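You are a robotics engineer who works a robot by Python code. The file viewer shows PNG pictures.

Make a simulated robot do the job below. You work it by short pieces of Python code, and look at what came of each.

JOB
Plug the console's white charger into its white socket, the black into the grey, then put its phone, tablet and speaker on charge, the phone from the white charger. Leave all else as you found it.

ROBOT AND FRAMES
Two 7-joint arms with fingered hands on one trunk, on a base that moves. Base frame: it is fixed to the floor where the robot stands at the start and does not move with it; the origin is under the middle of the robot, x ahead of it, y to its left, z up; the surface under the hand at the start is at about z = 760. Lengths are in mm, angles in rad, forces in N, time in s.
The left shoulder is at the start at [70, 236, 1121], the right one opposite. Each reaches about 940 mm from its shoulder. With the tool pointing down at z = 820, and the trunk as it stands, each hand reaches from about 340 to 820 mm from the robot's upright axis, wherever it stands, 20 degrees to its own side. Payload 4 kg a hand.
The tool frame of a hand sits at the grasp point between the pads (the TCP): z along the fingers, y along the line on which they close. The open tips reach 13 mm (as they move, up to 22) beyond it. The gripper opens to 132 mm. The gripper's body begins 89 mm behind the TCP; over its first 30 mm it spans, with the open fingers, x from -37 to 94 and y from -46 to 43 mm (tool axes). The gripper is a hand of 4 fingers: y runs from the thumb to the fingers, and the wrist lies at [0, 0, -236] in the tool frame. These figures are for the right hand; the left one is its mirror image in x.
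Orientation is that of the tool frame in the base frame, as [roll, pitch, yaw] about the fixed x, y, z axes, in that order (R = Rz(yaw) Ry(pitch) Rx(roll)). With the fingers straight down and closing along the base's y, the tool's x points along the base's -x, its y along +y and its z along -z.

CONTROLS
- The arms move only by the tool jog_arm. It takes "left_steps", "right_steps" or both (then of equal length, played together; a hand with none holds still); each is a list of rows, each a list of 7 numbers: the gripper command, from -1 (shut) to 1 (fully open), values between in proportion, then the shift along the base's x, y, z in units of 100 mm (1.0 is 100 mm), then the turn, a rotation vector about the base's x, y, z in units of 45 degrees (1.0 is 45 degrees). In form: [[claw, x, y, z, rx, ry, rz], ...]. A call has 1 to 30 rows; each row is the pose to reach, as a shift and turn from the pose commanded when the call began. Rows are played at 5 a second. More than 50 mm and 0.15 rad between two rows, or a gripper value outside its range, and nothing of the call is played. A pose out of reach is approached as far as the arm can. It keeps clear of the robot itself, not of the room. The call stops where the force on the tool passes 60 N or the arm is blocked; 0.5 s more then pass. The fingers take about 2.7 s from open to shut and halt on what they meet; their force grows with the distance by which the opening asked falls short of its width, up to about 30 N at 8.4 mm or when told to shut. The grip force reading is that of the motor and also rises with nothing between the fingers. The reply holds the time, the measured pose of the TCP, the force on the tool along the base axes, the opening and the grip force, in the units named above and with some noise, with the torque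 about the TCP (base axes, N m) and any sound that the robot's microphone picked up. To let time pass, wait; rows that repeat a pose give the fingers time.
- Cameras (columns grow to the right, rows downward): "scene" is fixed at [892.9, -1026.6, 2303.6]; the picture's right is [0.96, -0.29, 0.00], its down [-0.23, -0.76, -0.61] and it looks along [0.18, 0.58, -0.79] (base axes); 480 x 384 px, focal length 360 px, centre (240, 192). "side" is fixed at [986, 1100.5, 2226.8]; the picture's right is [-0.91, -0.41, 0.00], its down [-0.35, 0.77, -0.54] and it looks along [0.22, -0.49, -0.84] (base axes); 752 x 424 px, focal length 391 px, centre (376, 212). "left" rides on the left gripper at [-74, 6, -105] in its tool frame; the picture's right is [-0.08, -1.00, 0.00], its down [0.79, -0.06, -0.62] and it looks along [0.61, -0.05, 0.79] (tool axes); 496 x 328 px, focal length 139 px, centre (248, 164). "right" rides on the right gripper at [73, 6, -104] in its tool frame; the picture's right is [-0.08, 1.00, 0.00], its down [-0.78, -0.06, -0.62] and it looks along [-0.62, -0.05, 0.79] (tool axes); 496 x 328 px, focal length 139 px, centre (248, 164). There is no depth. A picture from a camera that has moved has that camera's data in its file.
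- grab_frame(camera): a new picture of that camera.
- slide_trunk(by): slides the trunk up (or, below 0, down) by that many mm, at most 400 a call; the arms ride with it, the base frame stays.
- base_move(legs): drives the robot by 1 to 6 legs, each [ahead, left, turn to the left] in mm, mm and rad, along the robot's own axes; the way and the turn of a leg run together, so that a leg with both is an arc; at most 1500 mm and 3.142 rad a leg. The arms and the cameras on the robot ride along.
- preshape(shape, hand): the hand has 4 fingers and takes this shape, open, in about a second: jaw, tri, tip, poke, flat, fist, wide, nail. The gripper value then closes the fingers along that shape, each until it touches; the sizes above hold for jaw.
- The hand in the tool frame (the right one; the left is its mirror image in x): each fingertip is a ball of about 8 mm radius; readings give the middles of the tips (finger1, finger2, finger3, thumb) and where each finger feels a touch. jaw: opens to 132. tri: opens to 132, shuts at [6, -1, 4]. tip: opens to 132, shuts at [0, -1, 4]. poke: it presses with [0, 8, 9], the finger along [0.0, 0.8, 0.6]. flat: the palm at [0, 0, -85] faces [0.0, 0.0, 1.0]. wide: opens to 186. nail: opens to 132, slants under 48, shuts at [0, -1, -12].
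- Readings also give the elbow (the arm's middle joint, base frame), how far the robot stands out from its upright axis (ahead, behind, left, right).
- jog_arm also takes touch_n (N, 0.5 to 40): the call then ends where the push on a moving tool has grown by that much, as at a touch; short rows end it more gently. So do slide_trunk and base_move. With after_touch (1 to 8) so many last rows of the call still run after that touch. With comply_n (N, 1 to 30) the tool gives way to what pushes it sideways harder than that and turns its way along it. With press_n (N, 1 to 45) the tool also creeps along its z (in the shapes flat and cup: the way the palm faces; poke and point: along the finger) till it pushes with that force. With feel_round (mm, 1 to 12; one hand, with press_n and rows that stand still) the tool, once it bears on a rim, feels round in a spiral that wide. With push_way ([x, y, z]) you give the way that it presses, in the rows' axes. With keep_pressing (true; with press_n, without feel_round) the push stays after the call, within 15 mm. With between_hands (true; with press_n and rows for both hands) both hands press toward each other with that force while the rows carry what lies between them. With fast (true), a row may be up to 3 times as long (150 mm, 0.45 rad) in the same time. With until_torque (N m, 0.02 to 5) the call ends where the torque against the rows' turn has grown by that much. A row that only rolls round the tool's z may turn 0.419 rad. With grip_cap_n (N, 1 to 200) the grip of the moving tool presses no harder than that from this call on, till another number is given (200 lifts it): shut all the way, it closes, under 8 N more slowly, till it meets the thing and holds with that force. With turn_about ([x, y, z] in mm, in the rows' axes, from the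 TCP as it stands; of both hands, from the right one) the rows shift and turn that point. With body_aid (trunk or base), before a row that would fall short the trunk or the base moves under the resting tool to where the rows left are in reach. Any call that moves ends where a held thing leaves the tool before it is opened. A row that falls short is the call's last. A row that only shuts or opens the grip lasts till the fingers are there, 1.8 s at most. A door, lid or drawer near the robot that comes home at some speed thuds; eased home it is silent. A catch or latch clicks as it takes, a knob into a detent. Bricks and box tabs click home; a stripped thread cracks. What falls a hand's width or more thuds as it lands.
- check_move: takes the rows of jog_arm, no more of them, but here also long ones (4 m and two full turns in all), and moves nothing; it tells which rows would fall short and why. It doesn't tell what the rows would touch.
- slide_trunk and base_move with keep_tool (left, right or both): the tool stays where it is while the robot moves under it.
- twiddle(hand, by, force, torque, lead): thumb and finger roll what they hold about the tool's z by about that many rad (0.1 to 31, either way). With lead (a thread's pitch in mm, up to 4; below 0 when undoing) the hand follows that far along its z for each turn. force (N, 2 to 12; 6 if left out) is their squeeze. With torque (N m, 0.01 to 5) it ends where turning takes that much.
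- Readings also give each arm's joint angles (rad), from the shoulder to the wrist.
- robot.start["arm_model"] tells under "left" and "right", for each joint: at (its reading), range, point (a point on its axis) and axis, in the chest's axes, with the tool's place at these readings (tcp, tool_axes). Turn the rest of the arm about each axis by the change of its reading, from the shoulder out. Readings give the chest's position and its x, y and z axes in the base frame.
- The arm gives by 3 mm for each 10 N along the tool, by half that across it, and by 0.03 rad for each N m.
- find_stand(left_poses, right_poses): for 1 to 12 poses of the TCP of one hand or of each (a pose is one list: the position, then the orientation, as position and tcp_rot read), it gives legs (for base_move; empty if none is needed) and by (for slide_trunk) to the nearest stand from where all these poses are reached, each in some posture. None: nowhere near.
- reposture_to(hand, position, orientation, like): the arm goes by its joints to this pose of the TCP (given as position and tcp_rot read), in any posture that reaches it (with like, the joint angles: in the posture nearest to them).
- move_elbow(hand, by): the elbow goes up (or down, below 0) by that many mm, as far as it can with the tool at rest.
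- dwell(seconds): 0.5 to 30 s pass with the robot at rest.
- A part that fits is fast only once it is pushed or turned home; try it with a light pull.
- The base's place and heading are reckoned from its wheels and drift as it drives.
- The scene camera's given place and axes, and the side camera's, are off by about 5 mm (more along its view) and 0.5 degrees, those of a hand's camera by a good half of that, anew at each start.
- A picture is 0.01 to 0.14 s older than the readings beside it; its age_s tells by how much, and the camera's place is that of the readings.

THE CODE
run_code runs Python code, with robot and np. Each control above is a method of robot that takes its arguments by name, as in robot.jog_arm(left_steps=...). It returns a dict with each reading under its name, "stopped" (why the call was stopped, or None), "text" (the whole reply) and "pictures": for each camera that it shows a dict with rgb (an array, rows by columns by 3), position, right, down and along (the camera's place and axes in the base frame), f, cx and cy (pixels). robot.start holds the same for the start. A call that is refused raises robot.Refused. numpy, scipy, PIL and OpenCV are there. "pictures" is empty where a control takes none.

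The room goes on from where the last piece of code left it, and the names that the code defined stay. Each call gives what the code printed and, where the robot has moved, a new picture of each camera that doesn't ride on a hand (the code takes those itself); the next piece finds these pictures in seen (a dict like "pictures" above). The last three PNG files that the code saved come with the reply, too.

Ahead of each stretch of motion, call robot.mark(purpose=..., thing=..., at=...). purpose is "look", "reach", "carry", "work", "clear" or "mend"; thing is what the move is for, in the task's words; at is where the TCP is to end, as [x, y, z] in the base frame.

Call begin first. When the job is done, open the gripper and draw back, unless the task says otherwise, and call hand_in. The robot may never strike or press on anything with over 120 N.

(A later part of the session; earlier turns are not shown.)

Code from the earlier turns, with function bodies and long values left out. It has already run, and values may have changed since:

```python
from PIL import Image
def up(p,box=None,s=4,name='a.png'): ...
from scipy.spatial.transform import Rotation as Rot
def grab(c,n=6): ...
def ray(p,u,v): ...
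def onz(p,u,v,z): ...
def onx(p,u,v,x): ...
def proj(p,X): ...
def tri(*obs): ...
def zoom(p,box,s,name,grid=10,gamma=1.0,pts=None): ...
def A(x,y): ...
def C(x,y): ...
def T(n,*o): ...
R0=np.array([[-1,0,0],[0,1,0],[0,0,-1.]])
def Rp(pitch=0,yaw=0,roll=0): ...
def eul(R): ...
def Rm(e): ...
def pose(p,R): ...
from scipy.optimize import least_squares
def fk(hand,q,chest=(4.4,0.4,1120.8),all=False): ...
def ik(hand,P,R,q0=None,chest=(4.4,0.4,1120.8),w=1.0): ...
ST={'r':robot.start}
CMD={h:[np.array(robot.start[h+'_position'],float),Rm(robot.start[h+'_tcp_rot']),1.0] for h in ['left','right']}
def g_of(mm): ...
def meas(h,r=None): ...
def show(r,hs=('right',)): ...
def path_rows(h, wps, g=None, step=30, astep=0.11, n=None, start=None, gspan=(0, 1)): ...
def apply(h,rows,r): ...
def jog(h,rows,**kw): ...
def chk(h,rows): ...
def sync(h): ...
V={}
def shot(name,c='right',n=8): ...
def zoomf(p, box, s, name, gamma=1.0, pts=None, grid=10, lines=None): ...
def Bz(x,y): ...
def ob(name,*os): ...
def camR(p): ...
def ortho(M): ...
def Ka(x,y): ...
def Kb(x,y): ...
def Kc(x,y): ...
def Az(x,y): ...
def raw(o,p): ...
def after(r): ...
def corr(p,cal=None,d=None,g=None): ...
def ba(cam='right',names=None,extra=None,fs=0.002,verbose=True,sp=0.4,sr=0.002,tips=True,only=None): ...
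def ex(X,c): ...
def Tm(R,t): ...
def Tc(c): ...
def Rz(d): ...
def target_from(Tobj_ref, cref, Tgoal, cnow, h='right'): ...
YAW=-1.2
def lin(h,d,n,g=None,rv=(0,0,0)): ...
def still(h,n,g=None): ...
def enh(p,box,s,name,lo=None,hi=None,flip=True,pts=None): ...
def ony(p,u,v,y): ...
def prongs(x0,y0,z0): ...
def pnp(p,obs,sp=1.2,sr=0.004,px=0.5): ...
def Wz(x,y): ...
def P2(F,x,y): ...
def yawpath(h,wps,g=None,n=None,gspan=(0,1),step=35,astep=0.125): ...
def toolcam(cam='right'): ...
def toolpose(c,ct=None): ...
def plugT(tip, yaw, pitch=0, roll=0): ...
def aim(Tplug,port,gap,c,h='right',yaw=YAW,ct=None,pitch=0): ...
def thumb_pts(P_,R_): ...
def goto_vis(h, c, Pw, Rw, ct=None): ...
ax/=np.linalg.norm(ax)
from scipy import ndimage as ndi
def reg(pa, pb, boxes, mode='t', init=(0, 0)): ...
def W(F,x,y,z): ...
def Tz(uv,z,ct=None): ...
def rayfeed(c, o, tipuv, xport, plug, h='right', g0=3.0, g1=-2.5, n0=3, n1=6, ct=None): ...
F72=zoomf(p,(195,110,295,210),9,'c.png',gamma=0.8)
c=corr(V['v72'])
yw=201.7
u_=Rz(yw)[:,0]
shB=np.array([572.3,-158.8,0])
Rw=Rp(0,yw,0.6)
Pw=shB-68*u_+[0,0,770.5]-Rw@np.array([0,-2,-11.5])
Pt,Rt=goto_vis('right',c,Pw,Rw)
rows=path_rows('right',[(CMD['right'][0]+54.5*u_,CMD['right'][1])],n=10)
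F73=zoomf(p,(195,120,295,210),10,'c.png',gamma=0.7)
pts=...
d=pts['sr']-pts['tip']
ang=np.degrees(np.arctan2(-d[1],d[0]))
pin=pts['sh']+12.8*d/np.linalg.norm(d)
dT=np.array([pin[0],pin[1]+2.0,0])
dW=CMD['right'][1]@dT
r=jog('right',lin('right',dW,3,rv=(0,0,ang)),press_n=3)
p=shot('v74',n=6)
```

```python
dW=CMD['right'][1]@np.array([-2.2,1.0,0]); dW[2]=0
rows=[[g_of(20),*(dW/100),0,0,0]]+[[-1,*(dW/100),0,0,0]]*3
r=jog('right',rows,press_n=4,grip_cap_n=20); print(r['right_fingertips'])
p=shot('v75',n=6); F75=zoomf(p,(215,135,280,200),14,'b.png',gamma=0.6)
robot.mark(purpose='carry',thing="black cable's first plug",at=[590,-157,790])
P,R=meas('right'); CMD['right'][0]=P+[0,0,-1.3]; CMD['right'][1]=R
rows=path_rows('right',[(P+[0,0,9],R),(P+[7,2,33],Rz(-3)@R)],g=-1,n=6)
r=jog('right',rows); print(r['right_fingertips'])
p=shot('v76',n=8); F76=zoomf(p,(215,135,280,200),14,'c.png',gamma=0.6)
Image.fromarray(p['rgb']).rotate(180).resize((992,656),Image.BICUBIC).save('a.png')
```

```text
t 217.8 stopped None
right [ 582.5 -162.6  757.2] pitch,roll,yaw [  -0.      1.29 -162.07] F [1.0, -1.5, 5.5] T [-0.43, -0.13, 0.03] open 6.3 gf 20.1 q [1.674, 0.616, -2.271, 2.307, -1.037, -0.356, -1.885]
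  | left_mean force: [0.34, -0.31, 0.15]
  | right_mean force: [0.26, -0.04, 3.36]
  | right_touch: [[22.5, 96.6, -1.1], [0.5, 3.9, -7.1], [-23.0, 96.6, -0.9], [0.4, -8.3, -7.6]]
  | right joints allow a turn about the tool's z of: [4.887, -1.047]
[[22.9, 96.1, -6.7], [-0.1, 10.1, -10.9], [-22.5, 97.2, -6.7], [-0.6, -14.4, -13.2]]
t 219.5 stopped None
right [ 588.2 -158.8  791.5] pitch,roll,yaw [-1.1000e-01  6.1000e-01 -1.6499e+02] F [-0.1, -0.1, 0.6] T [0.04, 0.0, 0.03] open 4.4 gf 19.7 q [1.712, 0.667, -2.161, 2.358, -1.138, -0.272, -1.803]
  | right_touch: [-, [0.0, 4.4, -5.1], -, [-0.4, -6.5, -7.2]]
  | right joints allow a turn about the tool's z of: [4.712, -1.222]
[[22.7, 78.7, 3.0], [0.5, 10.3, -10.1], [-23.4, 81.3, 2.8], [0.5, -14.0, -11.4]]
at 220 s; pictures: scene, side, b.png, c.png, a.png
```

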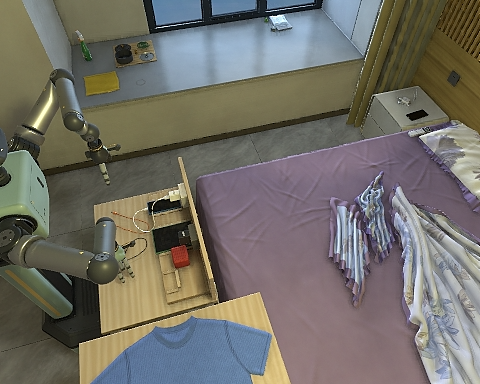

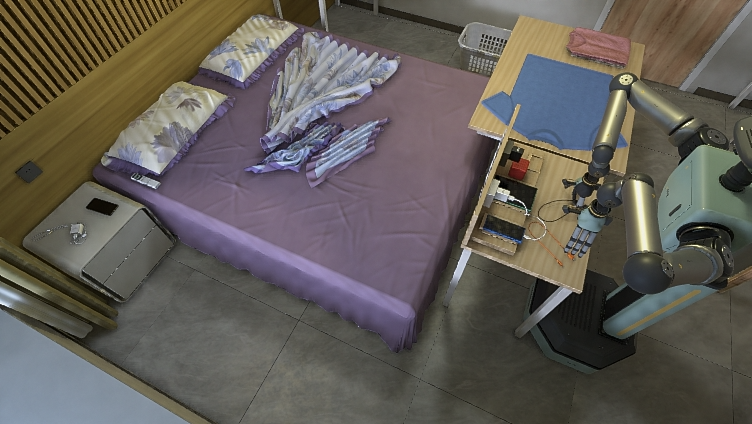

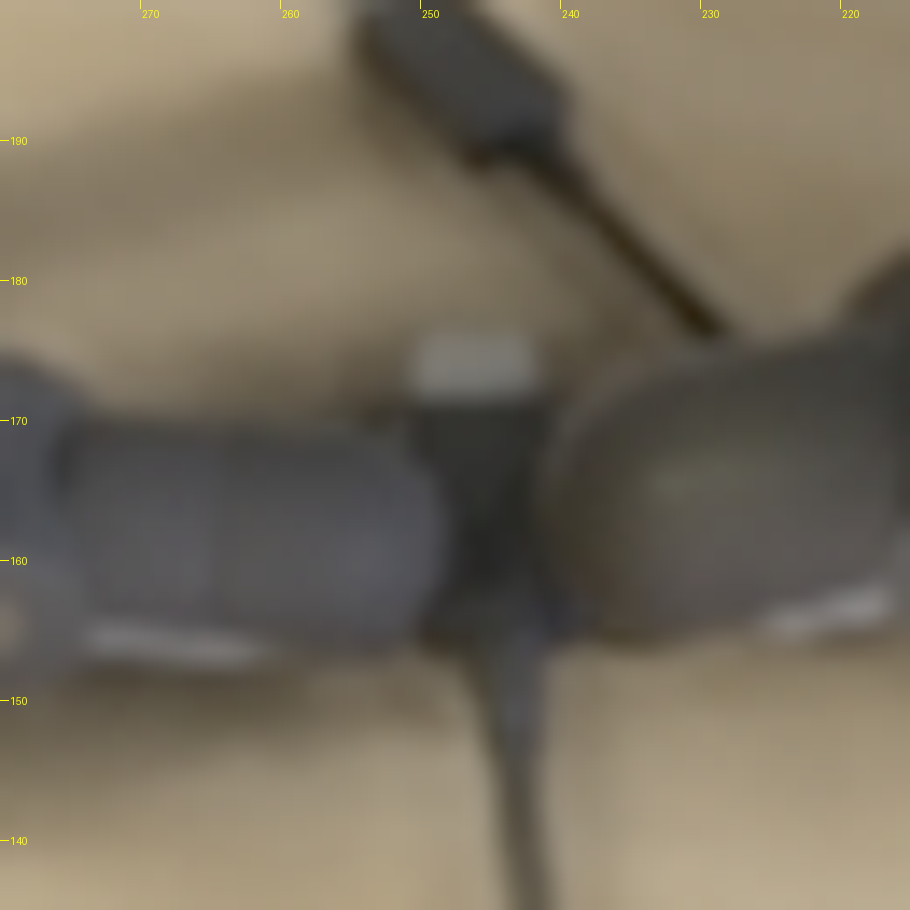

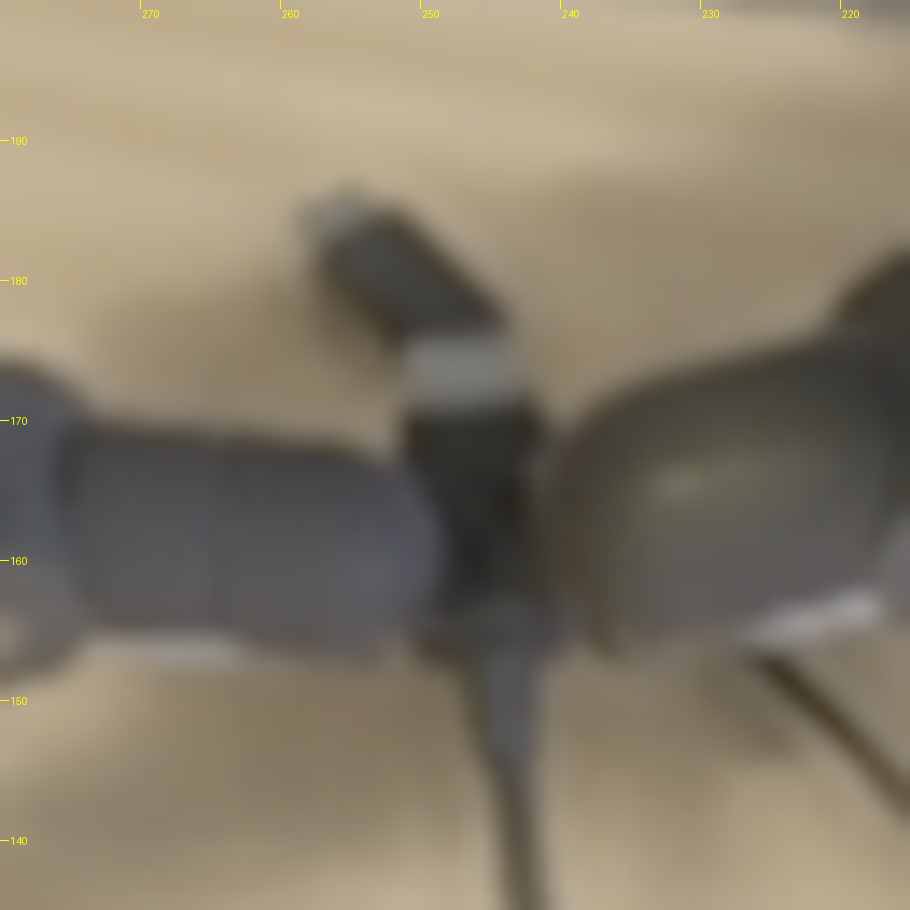

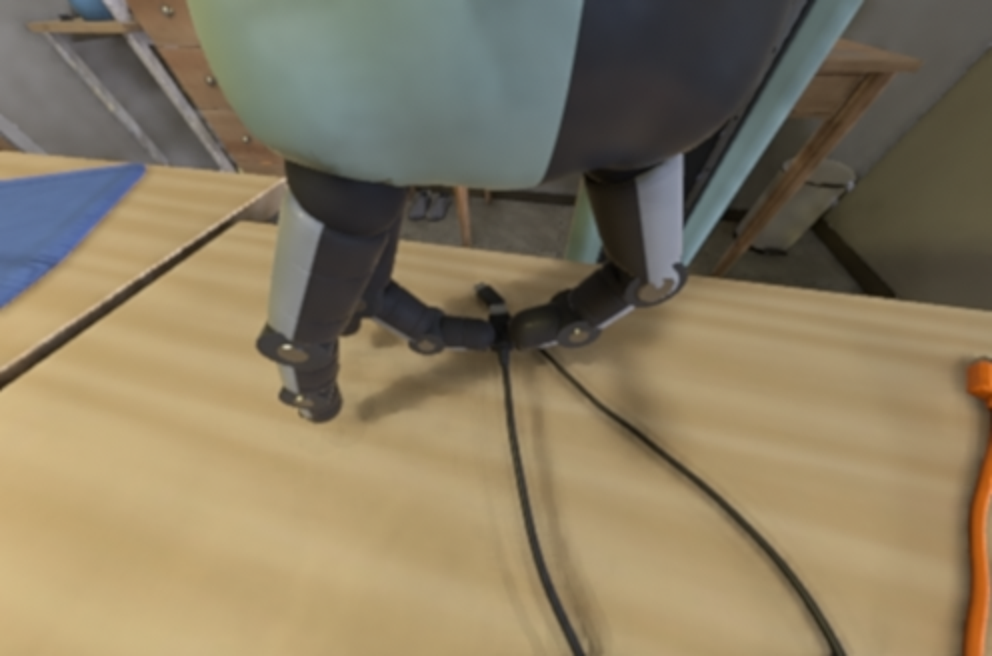

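```python
for nm,F,xy,z in [('tip75',F75,(477,334),-7.9),('sh75',F75,(477,402),-9.9),('sr75',F75,(517,765),-6.6),('tip',F76,(462,333),-7.9),('sh',F76,(465,406),-9.6),('sr',F76,(511,768),-4.9)]:
    print(nm,Tz(F(*xy)[1:],z).round(1))
PLUGB=plugT([-20.2,-2.5,-6.7],1.2,pitch=3.0,roll=0)
def toolfor(plug,port,gap,yaw=YAW):
    Rg=Rz(yaw); T=Tm(Rg,np.array(port)-Rg[:,0]*gap)@np.linalg.inv(plug); return T[:3,3],T[:3,:3]
Pe,Re=toolfor(PLUGB,[750.9,-91,795.4],12); print(Pe,Rot.from_matrix(Re@R0.T).as_euler('xyz',degrees=True))
robot.mark(purpose='carry',thing="black cable's first plug to the tablet",at=Pe.round().tolist())
rows=path_rows('right',[([612,-152,828],Rp(0,152,0)),([668,-114,828],Rp(-1,50,0)),([706,-91,800],Rp(-3,2,0)),(Pe,Re)],g=-1,step=35,astep=0.135)
print(len(rows),np.max(np.linalg.norm(np.diff(np.array([[0]*7]+rows)[:,4:],axis=0),axis=1))*np.pi/4); t=chk('right',rows)
if t.startswith('every'):
    r=jog('right',rows)
    p=shot('v77',n=10); F77=enh(p,(222,155,272,205),18,'c.png')
    Image.fromarray(p['rgb']).rotate(180).resize((992,656),Image.BICUBIC).save('a.png')
```

```text
tip75 [-20.7  -4.   -7.9]
sh75 [-12.4  -3.3  -9.9]
sr75 [14.7 -3.6 -6.6]
tip [-20.9  -2.9  -7.9]
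sh [-12.4  -2.5  -9.6]
sr [13.9 -3.4 -4.9]
[718.50206528 -87.39823033 789.76339647] [-0.06288471  2.99934145 -2.40164633]
30 0.12331701976196867
check: every row is in reach
right fingertips at the last pose, as now bent (base frame): [[698.0, -6.0, 787.0], [719.0, -76.0, 799.0], [744.0, -6.0, 784.0], [718.0, -100.0, 802.0]]
t 226.2 stopped None
right [718.2 -85.7 790.2] pitch,roll,yaw [-2.98 -0.95 -2.28] F [-0.3, -0.2, 0.3] T [0.02, -0.02, 0.02] open 4.4 gf 19.8 q [1.604, 0.436, -1.944, 1.812, -1.239, -0.009, 1.401]
  | right_touch: [-, [0.2, 4.8, -6.2], -, [1.0, -6.6, -7.0]]
  | right joints allow a turn about the tool's z of: [1.571, -4.538]
at 226 s; pictures: scene, side, c.png, a.png
```

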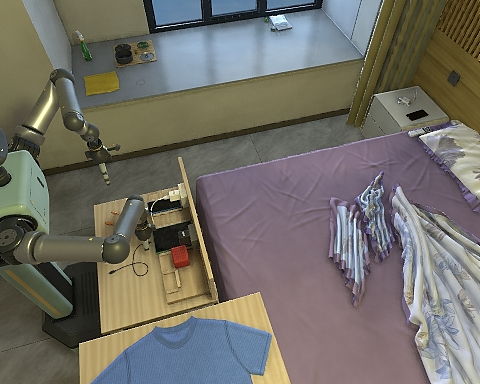

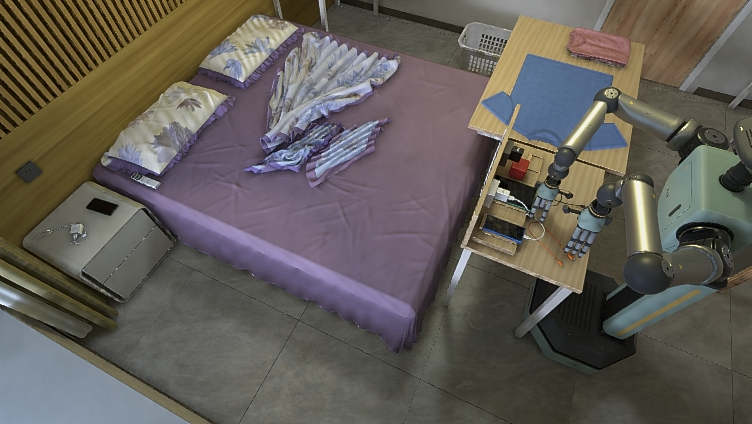

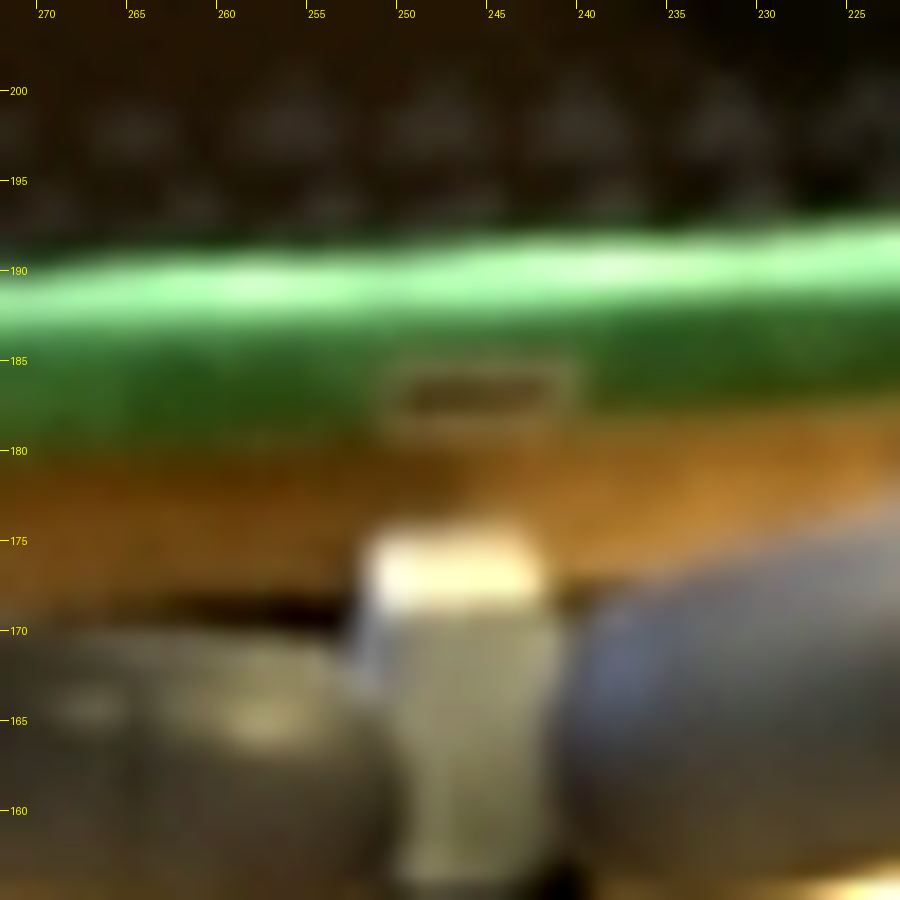

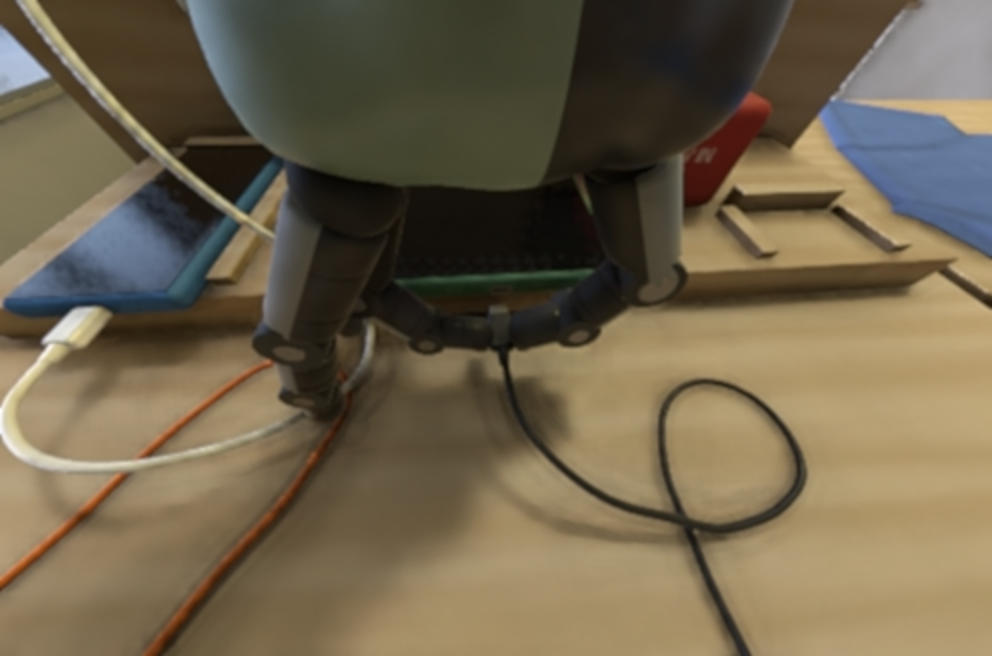

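```python
c=corr(V['v77']); o77=F77(480,396)
print(onx(c,*o77[1:],750.9).round(1),onz(c,*o77[1:],794.4).round(1),toolpose(c)[:3,3].round(1))
robot.mark(purpose='work',thing="black cable's first plug into the tablet",at=[733,-89,789])
rows=rayfeed(c,o77,(246.8,174.7),751.0,PLUGB,g0=2.5,g1=-2.0,n0=4,n1=5)
r=jog('right',rows,touch_n=1.5)
p=shot('v78',n=10); F78=enh(p,(222,155,272,205),18,'c.png')
x,Wp=reg(V['v77'],V['v78'],[(226,186,270,200)],'s',(1,-8)); print(x.round(3),Wp(*o77[1:]))
```

```text
[750.9 -91.9 791.9] [748.6 -91.5 794.4] [717.  -84.8 788.9]
tip [-19.9  -3.1  -6.7] port-tip [13.89 -3.32 -2.79] ray [ 1.   -0.15 -1.21] a [11.4  -2.95  0.23] b [15.89 -3.63 -5.2 ]
t 227.6 stopped stopped in row 5 (right hand): the force on the tool changed by as much as was asked; the commanded pose now lies on the row's line, as far along as the tool got
right [726.8 -89.  791.3] pitch,roll,yaw [-3.15 -0.95 -1.93] F [-0.6, 1.5, -0.8] T [-0.01, 0.03, 0.17] open 3.9 gf 19.9 q [1.607, 0.435, -1.943, 1.784, -1.243, 0.005, 1.368]
  | right_touch: [-, [0.1, 4.7, -6.1], [-23.0, 66.7, -13.2], [0.0, -6.8, -6.2]]
  | right joints allow a turn about the tool's z of: [1.571, -4.538]
  | stopped in row 5 (right hand): the force on the tool changed by as much as was asked; the commanded pose now lies on the row's line, as far along as the tool got
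[-0.687 -7.601 -0.047 -0.053 -0.008] [244.70379971 175.94962557]
at 228 s; pictures: scene, side, c.png
```

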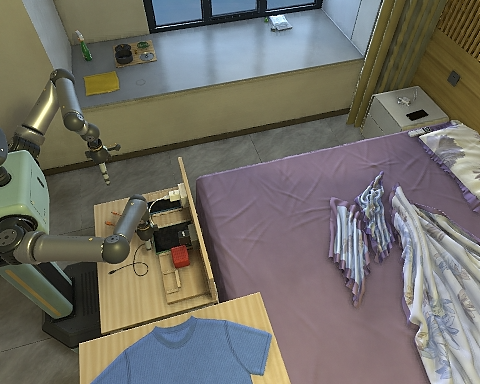

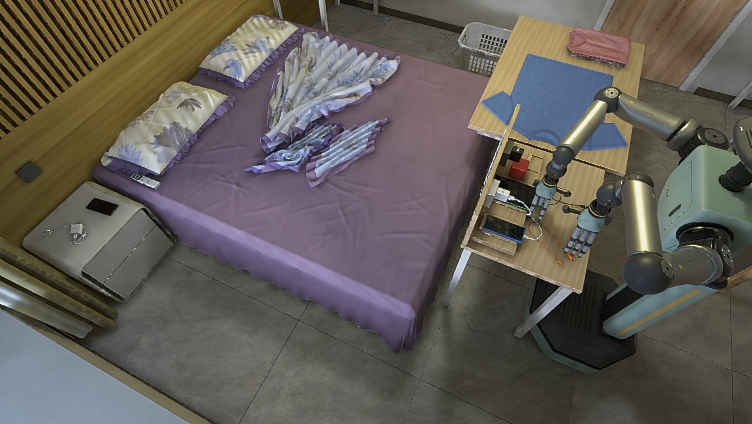

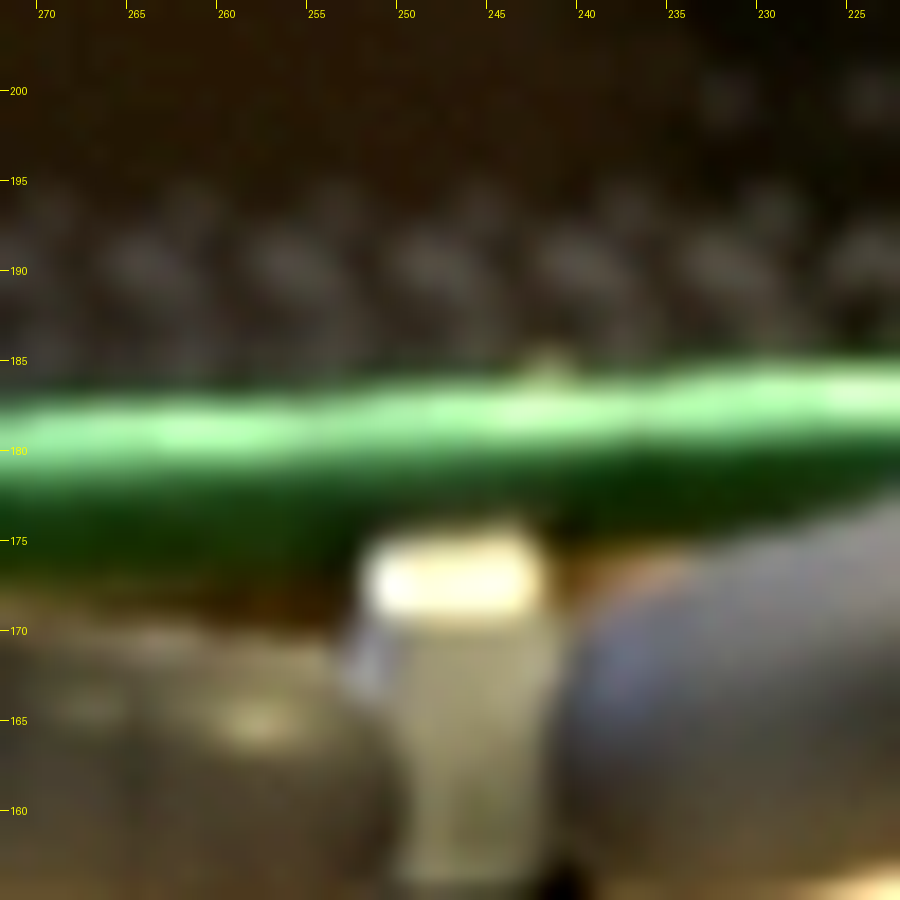

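```python
def track(pa,pb,feats,rad=8,verbose=True):
    # feats: (u,v,z or ('x',val)) in pa. Direct alignment of plane patches; gives the camera of pb relative to corr(pa)
    ca=corr(pa); A=ndi.gaussian_filter(np.sqrt(pa['rgb'].astype(float)),(0.5,0.5,0)); Bm=ndi.gaussian_filter(np.sqrt(pb['rgb'].astype(float)),(0.5,0.5,0))
    Bc=[ndi.spline_filter(Bm[...,k],3) for k in range(3)]
    Ps=[];Is=[]
    for ft in feats:
        u0,v0,z=ft[:3]; rr=ft[3] if len(ft)>3 else rad
        uu,vv=np.meshgrid(np.arange(int(u0)-rr,int(u0)+rr+1),np.arange(int(v0)-rr,int(v0)+rr+1)); ok=(uu>=0)&(uu<496)&(vv>=0)&(vv<328); uu=uu[ok]; vv=vv[ok]
        Ps.append(np.array([onx(ca,u+.5,v+.5,z[1]) if isinstance(z,tuple) else onz(ca,u+.5,v+.5,z) for u,v in zip(uu,vv)])); Is.append(A[vv,uu])
    q=dict(pb); q.pop('d',None)
    def f(d,sm=None):
        cb=corr(q,d=d); M=np.array([cb['right'],cb['down'],cb['along']]); out=[d[:3]/3*0.5,d[3:]/0.01*0.5]
        for P_,I in zip(Ps,Is):
            Y=(P_-cb['position'])@M.T; u=248+cb['f']*Y[:,0]/Y[:,2]-.5; v=164+cb['f']*Y[:,1]/Y[:,2]-.5
            J=np.stack([ndi.map_coordinates(Bc[k],[v,u],order=3,prefilter=False,mode='nearest') for k in range(3)],1)
            J=J*(I.mean()/J.mean()); out.append((J-I).ravel())
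        return np.concatenate(out)
    s=least_squares(f,np.array(pa.get('d',np.zeros(6)),float)+1e-6,loss='soft_l1',f_scale=0.2,x_scale=[1,1,1,.005,.005,.005],diff_step=None)
    pb['d']=s.x
    if verbose: print('track',s.x[:3].round(2),np.degrees(s.x[3:]).round(2),'rms',np.sqrt(np.mean(s.fun**2)).round(3))
    return corr(pb)
def fp(x,y): return 496-x/2,328-y/2
feats77=[(*fp(768,250),789),(*fp(900,243),789),(*fp(735,195),794),(*fp(835,197),794),(*fp(940,262),786.5),(*fp(195,295),797),(*fp(225,278),789),(*fp(95,315),796),(*fp(500,280),800,10),(*fp(440,283),800),(*fp(560,275),800),(*fp(715,160),('x',823))]
c78=track(V['v77'],V['v78'],feats77)
for xp in (749,751): print(proj(c78,onx(corr(V['v77']),*o77[1:],xp)).round(2))
print(toolpose(c78)[:3,3].round(1))
Image.fromarray(V['v78']['rgb']).rotate(180).resize((992,656),Image.BICUBIC).save('a.png')
```

```text
track [ 0.04 -1.97  1.48] [-0.31  0.02 -0.04] rms 0.577
[247.35 175.1 ]
[247.3  175.24]
[726.2 -88.1 790.7]
at 228 s; pictures: a.png
```

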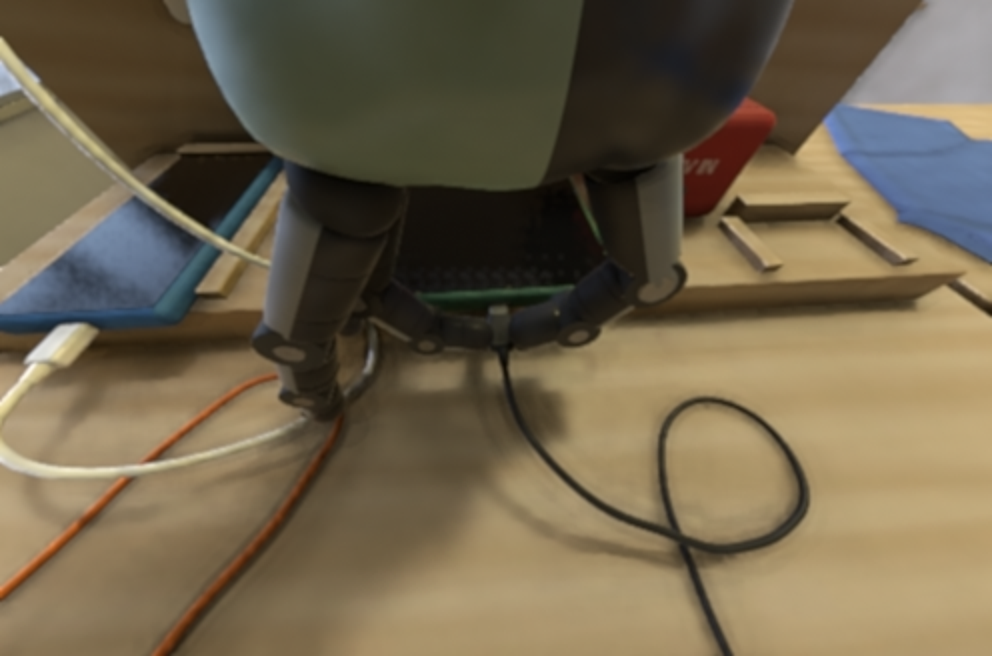

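```python
o78=(V['v78'],247.3,175.2)
rows=rayfeed(c78,o78,(246.9,174.4),750.5,PLUGB,g0=2.5,g1=-1.5,n0=2,n1=4)
for i,rw in enumerate(rows): rw[4]=1.6*min(1,(i+1)/2)/45
r=jog('right',rows,touch_n=3.0,turn_about=[20,-3.5,5.6])
p=shot('v79',n=10); F79=enh(p,(222,155,272,205),18,'c.png')
c79=track(V['v77'],V['v79'],feats77)
for xp in (749,751): print(proj(c79,onx(corr(V['v77']),*o77[1:],xp)).round(2))
print(toolpose(c79)[:3,3].round(1))
```

```text
tip [-19.5  -2.9  -6.7] port-tip [ 4.62 -0.2  -4.19] ray [ 1.   -0.14 -1.2 ] a [ 2.13  0.16 -1.19] b [ 6.12 -0.41 -5.99]
t 228.8 stopped stopped in row 3 (right hand): the force on the tool changed by as much as was asked; the commanded pose now lies on the row's line, as far along as the tool got
right [727.5 -88.3 790.2] pitch,roll,yaw [-3.44  0.49 -2.41] F [-1.6, 1.0, -0.3] T [0.0, 0.0, 0.16] open 3.9 gf 19.8 q [1.602, 0.456, -1.934, 1.782, -1.227, 0.014, 1.353]
  | right_touch: [-, [-0.5, 5.4, -4.4], -, [-0.3, -7.3, -5.5]]
  | right joints allow a turn about the tool's z of: [1.745, -4.538]
  | stopped in row 3 (right hand): the force on the tool changed by as much as was asked; the commanded pose now lies on the row's line, as far along as the tool got
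track [ 0.72 -2.64 -0.07] [-0.73  0.12  0.12] rms 0.603
[247.2  174.38]
[247.11 174.54]
[727.  -87.9 791. ]
at 229 s; pictures: scene, side, c.png
```

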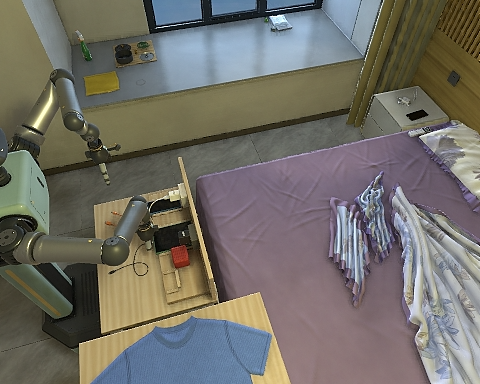

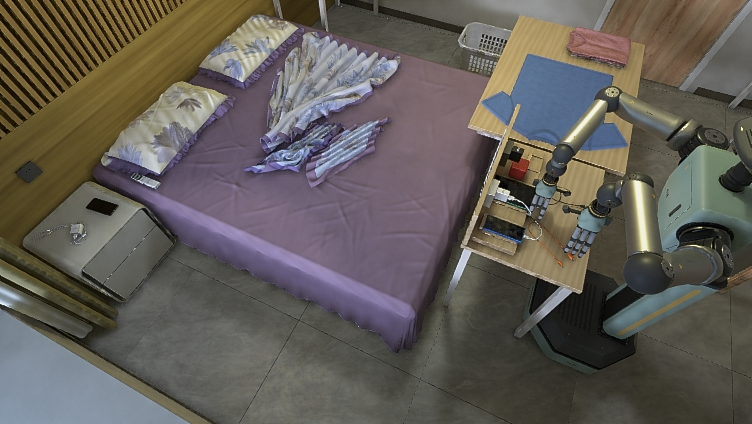

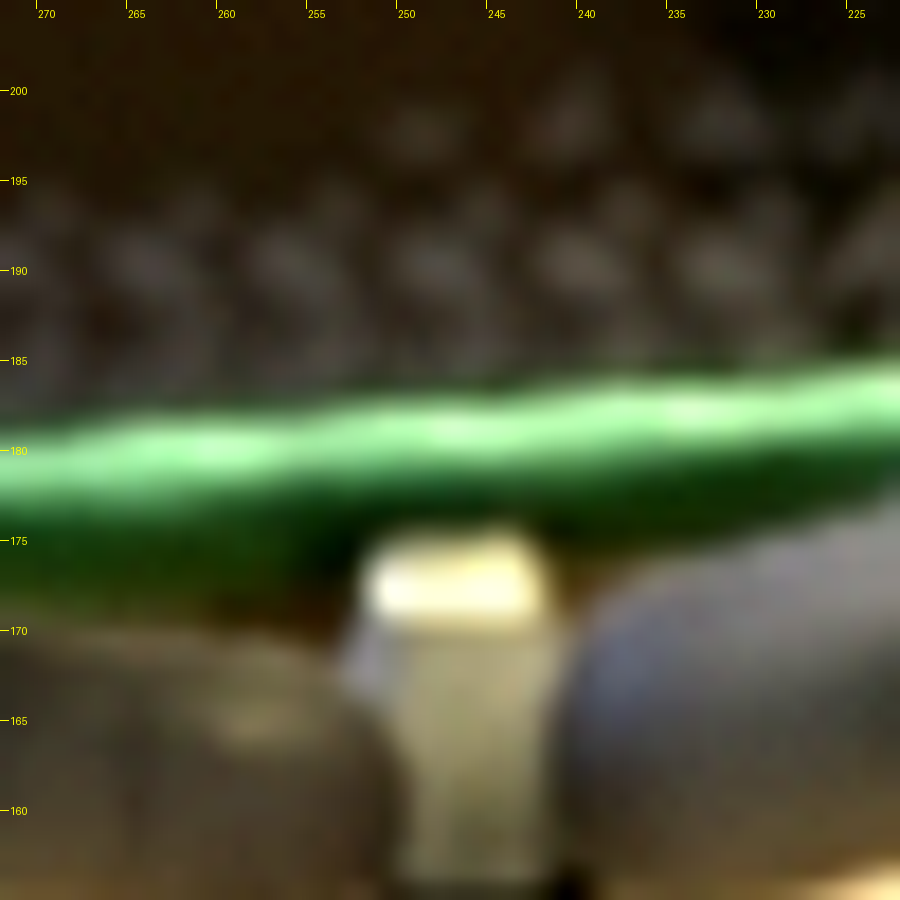

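```python
r=jog('right',lin('right',[0,0.2,0],3,-1,rv=(4.5,0,2.5)),turn_about=[19.5,-3.7,5.2])
d=np.array([1,-0.14,-1.15])
rows=[[-1,*(d*s/100),0,0,0] for s in (0.9,1.8,2.7,3.6,4.5,5.4)]
r=jog('right',rows,touch_n=2.0)
p=shot('v80',n=10); F80=enh(p,(222,155,272,205),18,'c.png')
c80=track(V['v77'],V['v80'],feats77)
for xp in (749,751): print(proj(c80,onx(corr(V['v77']),*o77[1:],xp)).round(2))
print(toolpose(c80)[:3,3].round(1))
```

```text
t 229.7 stopped None
right [728.9 -88.6 791.6] pitch,roll,yaw [-3.45  5.52  0.16] F [-1.7, 0.3, -0.7] T [0.0, 0.0, 0.0] open 3.7 gf 19.8 q [1.59, 0.529, -1.92, 1.808, -1.162, 0.021, 1.258]
  | right_touch: [-, [-0.1, 4.9, -5.5], -, [0.4, -6.7, -6.1]]
  | right joints allow a turn about the tool's z of: [1.745, -4.538]
t 230.7 stopped stopped in row 3 (right hand): the force on the tool changed by as much as was asked; the commanded pose now lies on the row's line, as far along as the tool got
right [729.4 -88.7 791.5] pitch,roll,yaw [-3.45  5.52  0.16] F [0.6, 0.6, -0.7] T [0.02, -0.01, 0.0] open 3.7 gf 19.7 q [1.59, 0.529, -1.92, 1.808, -1.162, 0.019, 1.258]
  | right_touch: [-, [0.1, 5.3, -5.4], -, [0.3, -6.3, -5.8]]
  | right joints allow a turn about the tool's z of: [1.745, -4.538]
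  | stopped in row 3 (right hand): the force on the tool changed by as much as was asked; the commanded pose now lies on the row's line, as far along as the tool got
track [-1.11 -0.35 -1.19] [ 0.03  0.14 -0.12] rms 1.036
[247.19 173.06]
[246.85 173.3 ]
[728.1 -88.8 792.2]
at 231 s; pictures: scene, side, c.png
```

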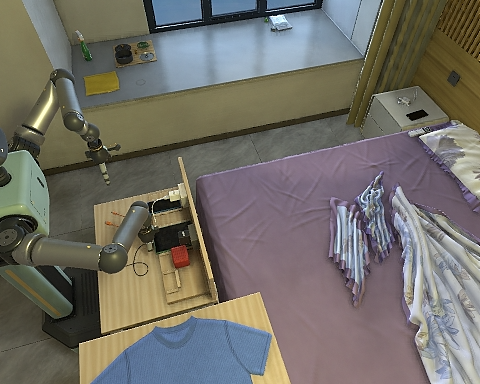

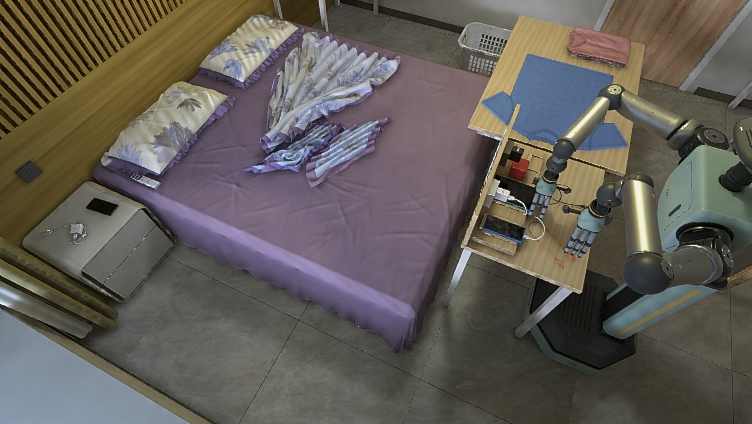

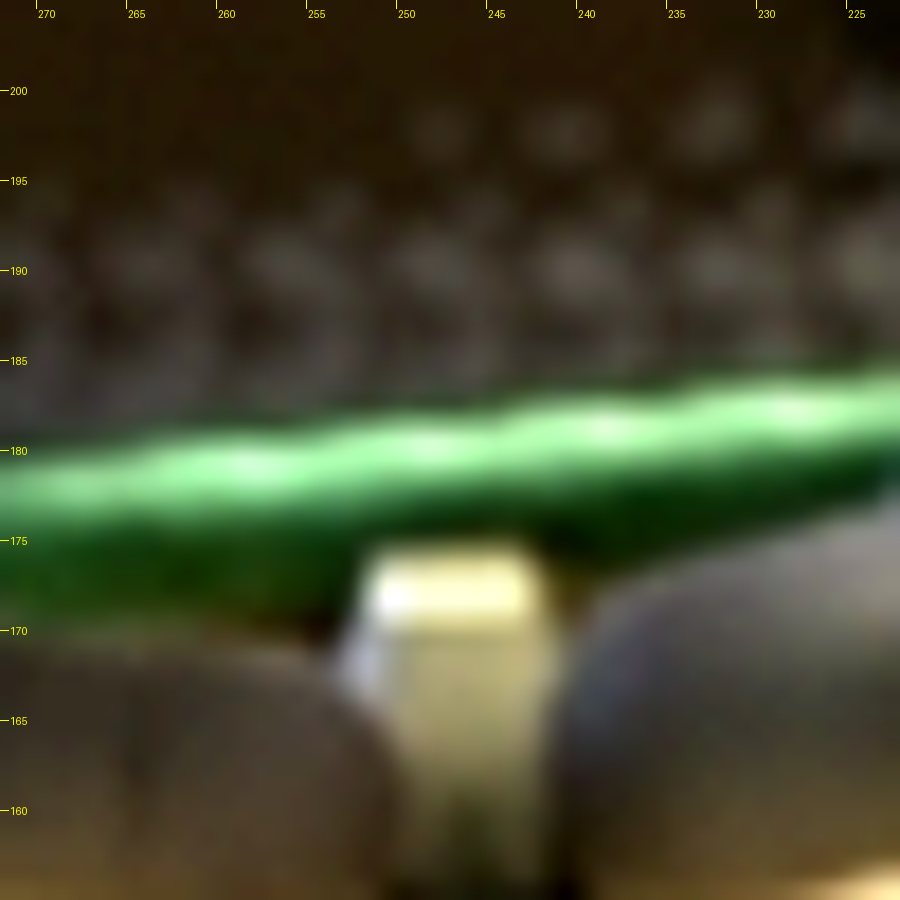

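```python
r=jog('right',still('right',7,-1),press_n=6,push_way=ax.tolist())
p=shot('v81',n=10); F81=enh(p,(222,155,272,205),18,'c.png')
x,Wp=reg(V['v80'],V['v81'],[(226,176,270,185)],'t',(0,-0.5)); print(x.round(2))
x,Wp=reg(V['v80'],V['v81'],[(242,160,252,172)],'t',(0,0)); print(x.round(2))
```

```text
t 232.2 stopped None
right [729.5 -88.5 792.4] pitch,roll,yaw [-3.57  5.35  0.33] F [-6.4, 1.1, 0.2] T [0.01, -0.04, 0.03] open 3.7 gf 20.3 q [1.588, 0.525, -1.92, 1.799, -1.164, 0.026, 1.25]
  | left_mean force: [0.1, 0.03, 0.18]
  | right_mean force: [-5.01, 0.91, 0.47]
  | right_touch: [-, [-1.4, 4.5, -5.1], -, [0.6, -7.0, -6.1]]
  | right joints allow a turn about the tool's z of: [1.745, -4.363]
[ 3.92 -0.91 -0.    0.    0.  ]
[-0.06 -0.07  0.    0.    0.  ]
at 232 s; pictures: scene, side, c.png
```

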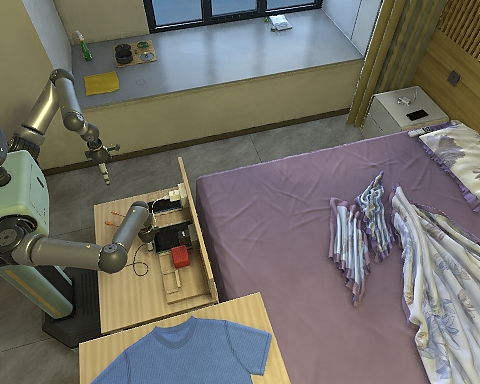

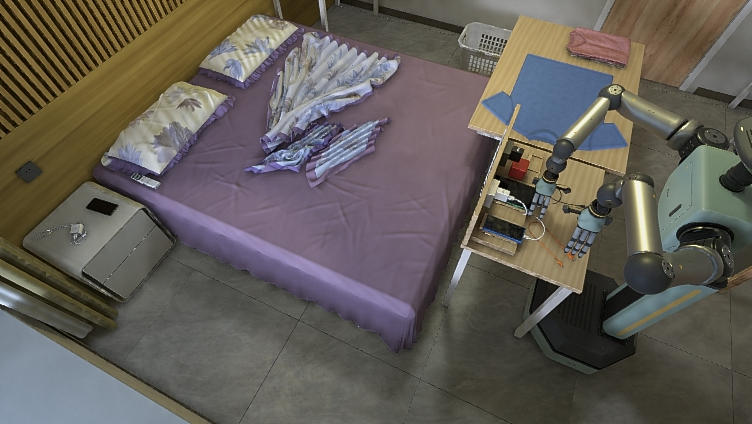

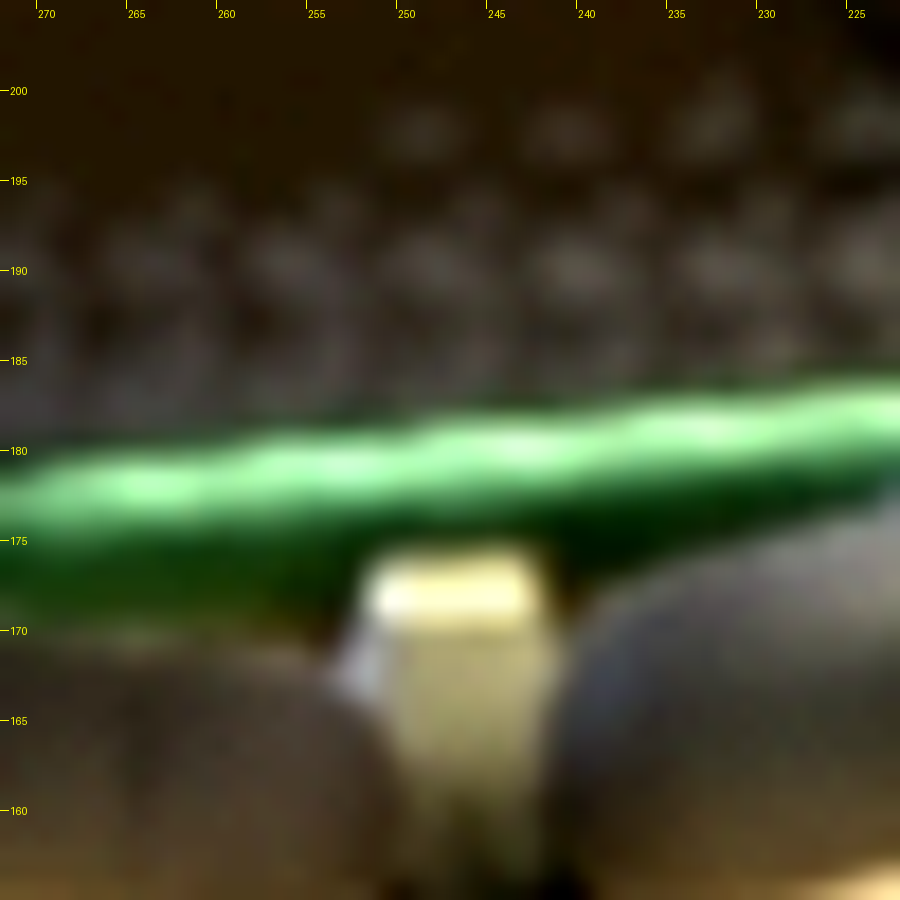

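```python
r=jog('right',[[-1,-0.02,0,0,0,0,0]]+[[-1,-0.033,0,0,0,0,0]]*4)
p=shot('v82',n=10); F82=enh(p,(222,155,272,205),18,'c.png')
for k in ['v80','v81','v82']:
    a=V[k]['rgb'].astype(float); print(k,a[167:186,244:250,1].mean(1).round(0))
```

```text
t 233.3 stopped None
right [729.5 -88.3 792.5] pitch,roll,yaw [-3.4   5.58  0.16] F [-1.2, -1.4, 0.1] T [0.0, 0.01, -0.03] open 3.7 gf 20.1 q [1.588, 0.527, -1.918, 1.805, -1.164, 0.021, 1.257]
  | left_mean force: [0.1, 0.01, 0.1]
  | right_mean force: [-0.81, -0.91, -0.39]
  | right_touch: [-, [0.0, 5.4, -5.0], -, [-0.1, -6.4, -6.3]]
  | right joints allow a turn about the tool's z of: [1.745, -4.538]
v80 [48. 48. 48. 60. 76. 74. 59. 37. 20. 23. 34. 52. 70. 72. 51. 29. 26. 25. 24.]
v81 [48. 48. 50. 61. 76. 72. 55. 34. 24. 32. 46. 62. 73. 67. 45. 29. 26. 25. 24.]
v82 [49. 50. 51. 66. 84. 80. 62. 37. 24. 32. 46. 62. 71. 64. 43. 29. 26. 25. 24.]
at 233 s; pictures: scene, side, c.png
```

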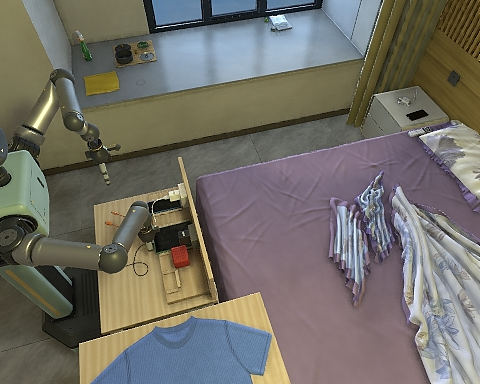

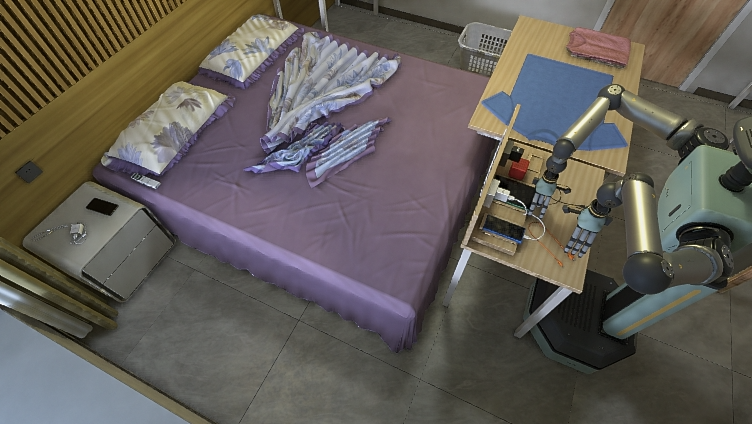

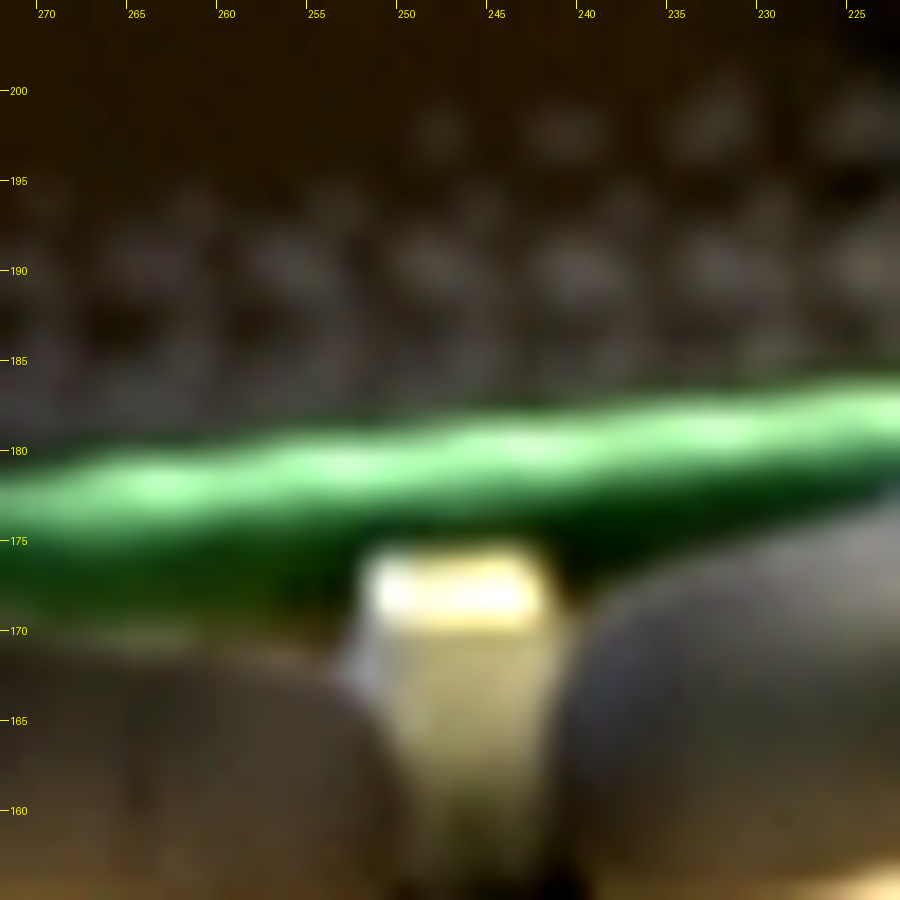

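```python
r=jog('right',[[-1,-0.016,0,0,0,0,0]]*4)
p=shot('v83',n=10)
for k in ['v82','v83']:
    a=V[k]['rgb'].astype(float); print(k,a[167:186,244:250,1].mean(1).round(0))
```

```text
t 234.2 stopped None
right [728.8 -87.9 791.3] pitch,roll,yaw [-3.4   5.58  0.16] F [0.3, 1.0, -0.8] T [0.01, 0.0, 0.01] open 3.7 gf 19.4 q [1.588, 0.531, -1.916, 1.812, -1.166, 0.019, 1.26]
  | left_mean force: [0.32, -0.24, -0.36]
  | right_mean force: [0.95, 0.09, -0.54]
  | right_touch: [-, [-0.3, 4.1, -5.5], -, [-0.4, -7.3, -5.9]]
  | right joints allow a turn about the tool's z of: [1.745, -4.538]
v82 [49. 50. 51. 66. 84. 80. 62. 37. 24. 32. 46. 62. 71. 64. 43. 29. 26. 25. 24.]
v83 [50. 50. 53. 67. 83. 78. 60. 34. 22. 32. 48. 65. 72. 62. 40. 28. 27. 26. 24.]
at 234 s; pictures: scene, side
```

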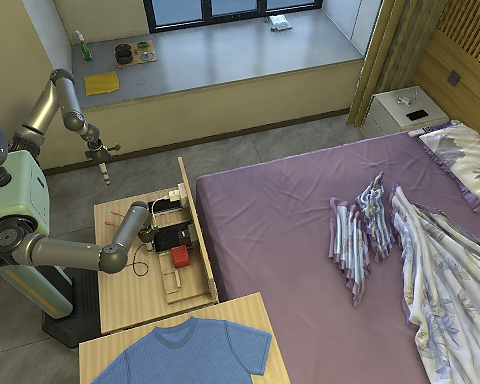

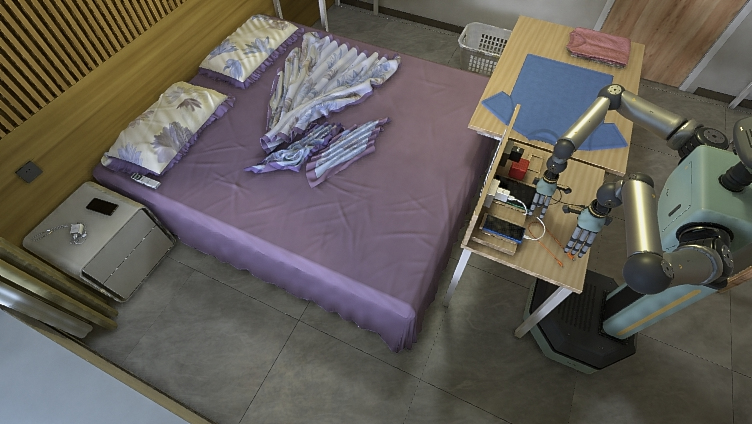

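```python
robot.mark(purpose='work',thing="black cable's first plug: change to a pad grip to press it home",at=[731,-90,796])
r=jog('right',[[g_of(10),0.005,0,0,0,0,0],[g_of(18),0.005,0,0,0,0,0]])
r=robot.preshape(shape='tip',hand='right'); ST['r']=r; CMD['right'][2]=1.0
sync('right'); P=CMD['right'][0]
rows=yawpath('right',[([730.5,-90,796.5],(-3,-0.6,3.5))],g=g_of(22),n=9); rows+=[rows[-1]]
r=jog('right',rows); print(r['right_fingertips'])
p=shot('v84',n=8); F84=zoomf(p,(215,125,280,190),14,'c.png',gamma=0.6)
```

```text
t 235.9 stopped None
right [728.8 -89.  792.8] pitch,roll,yaw [-3.4   5.58  0.16] F [-0.4, 1.0, -0.8] T [-0.01, -0.01, -0.03] open 17.2 gf 0.0 q [1.59, 0.531, -1.916, 1.812, -1.166, 0.021, 1.258]
  | right joints allow a turn about the tool's z of: [1.745, -4.538]
t 239.4 stopped None
right [730.9 -89.5 795.3] pitch,roll,yaw [-2.98  3.24 -0.78] F [0.0, -0.2, 0.8] T [0.02, 0.0, -0.01] open 25.9 gf 0.0 q [1.6, 0.504, -1.916, 1.806, -1.199, 0.012, 1.3]
  | right joints allow a turn about the tool's z of: [1.745, -4.538]
[[21.6, 101.9, -11.6], [0.4, 17.2, 5.3], [-23.3, 101.6, -12.0], [0.6, -25.8, 3.4]]
at 239 s; pictures: scene, side, c.png
```

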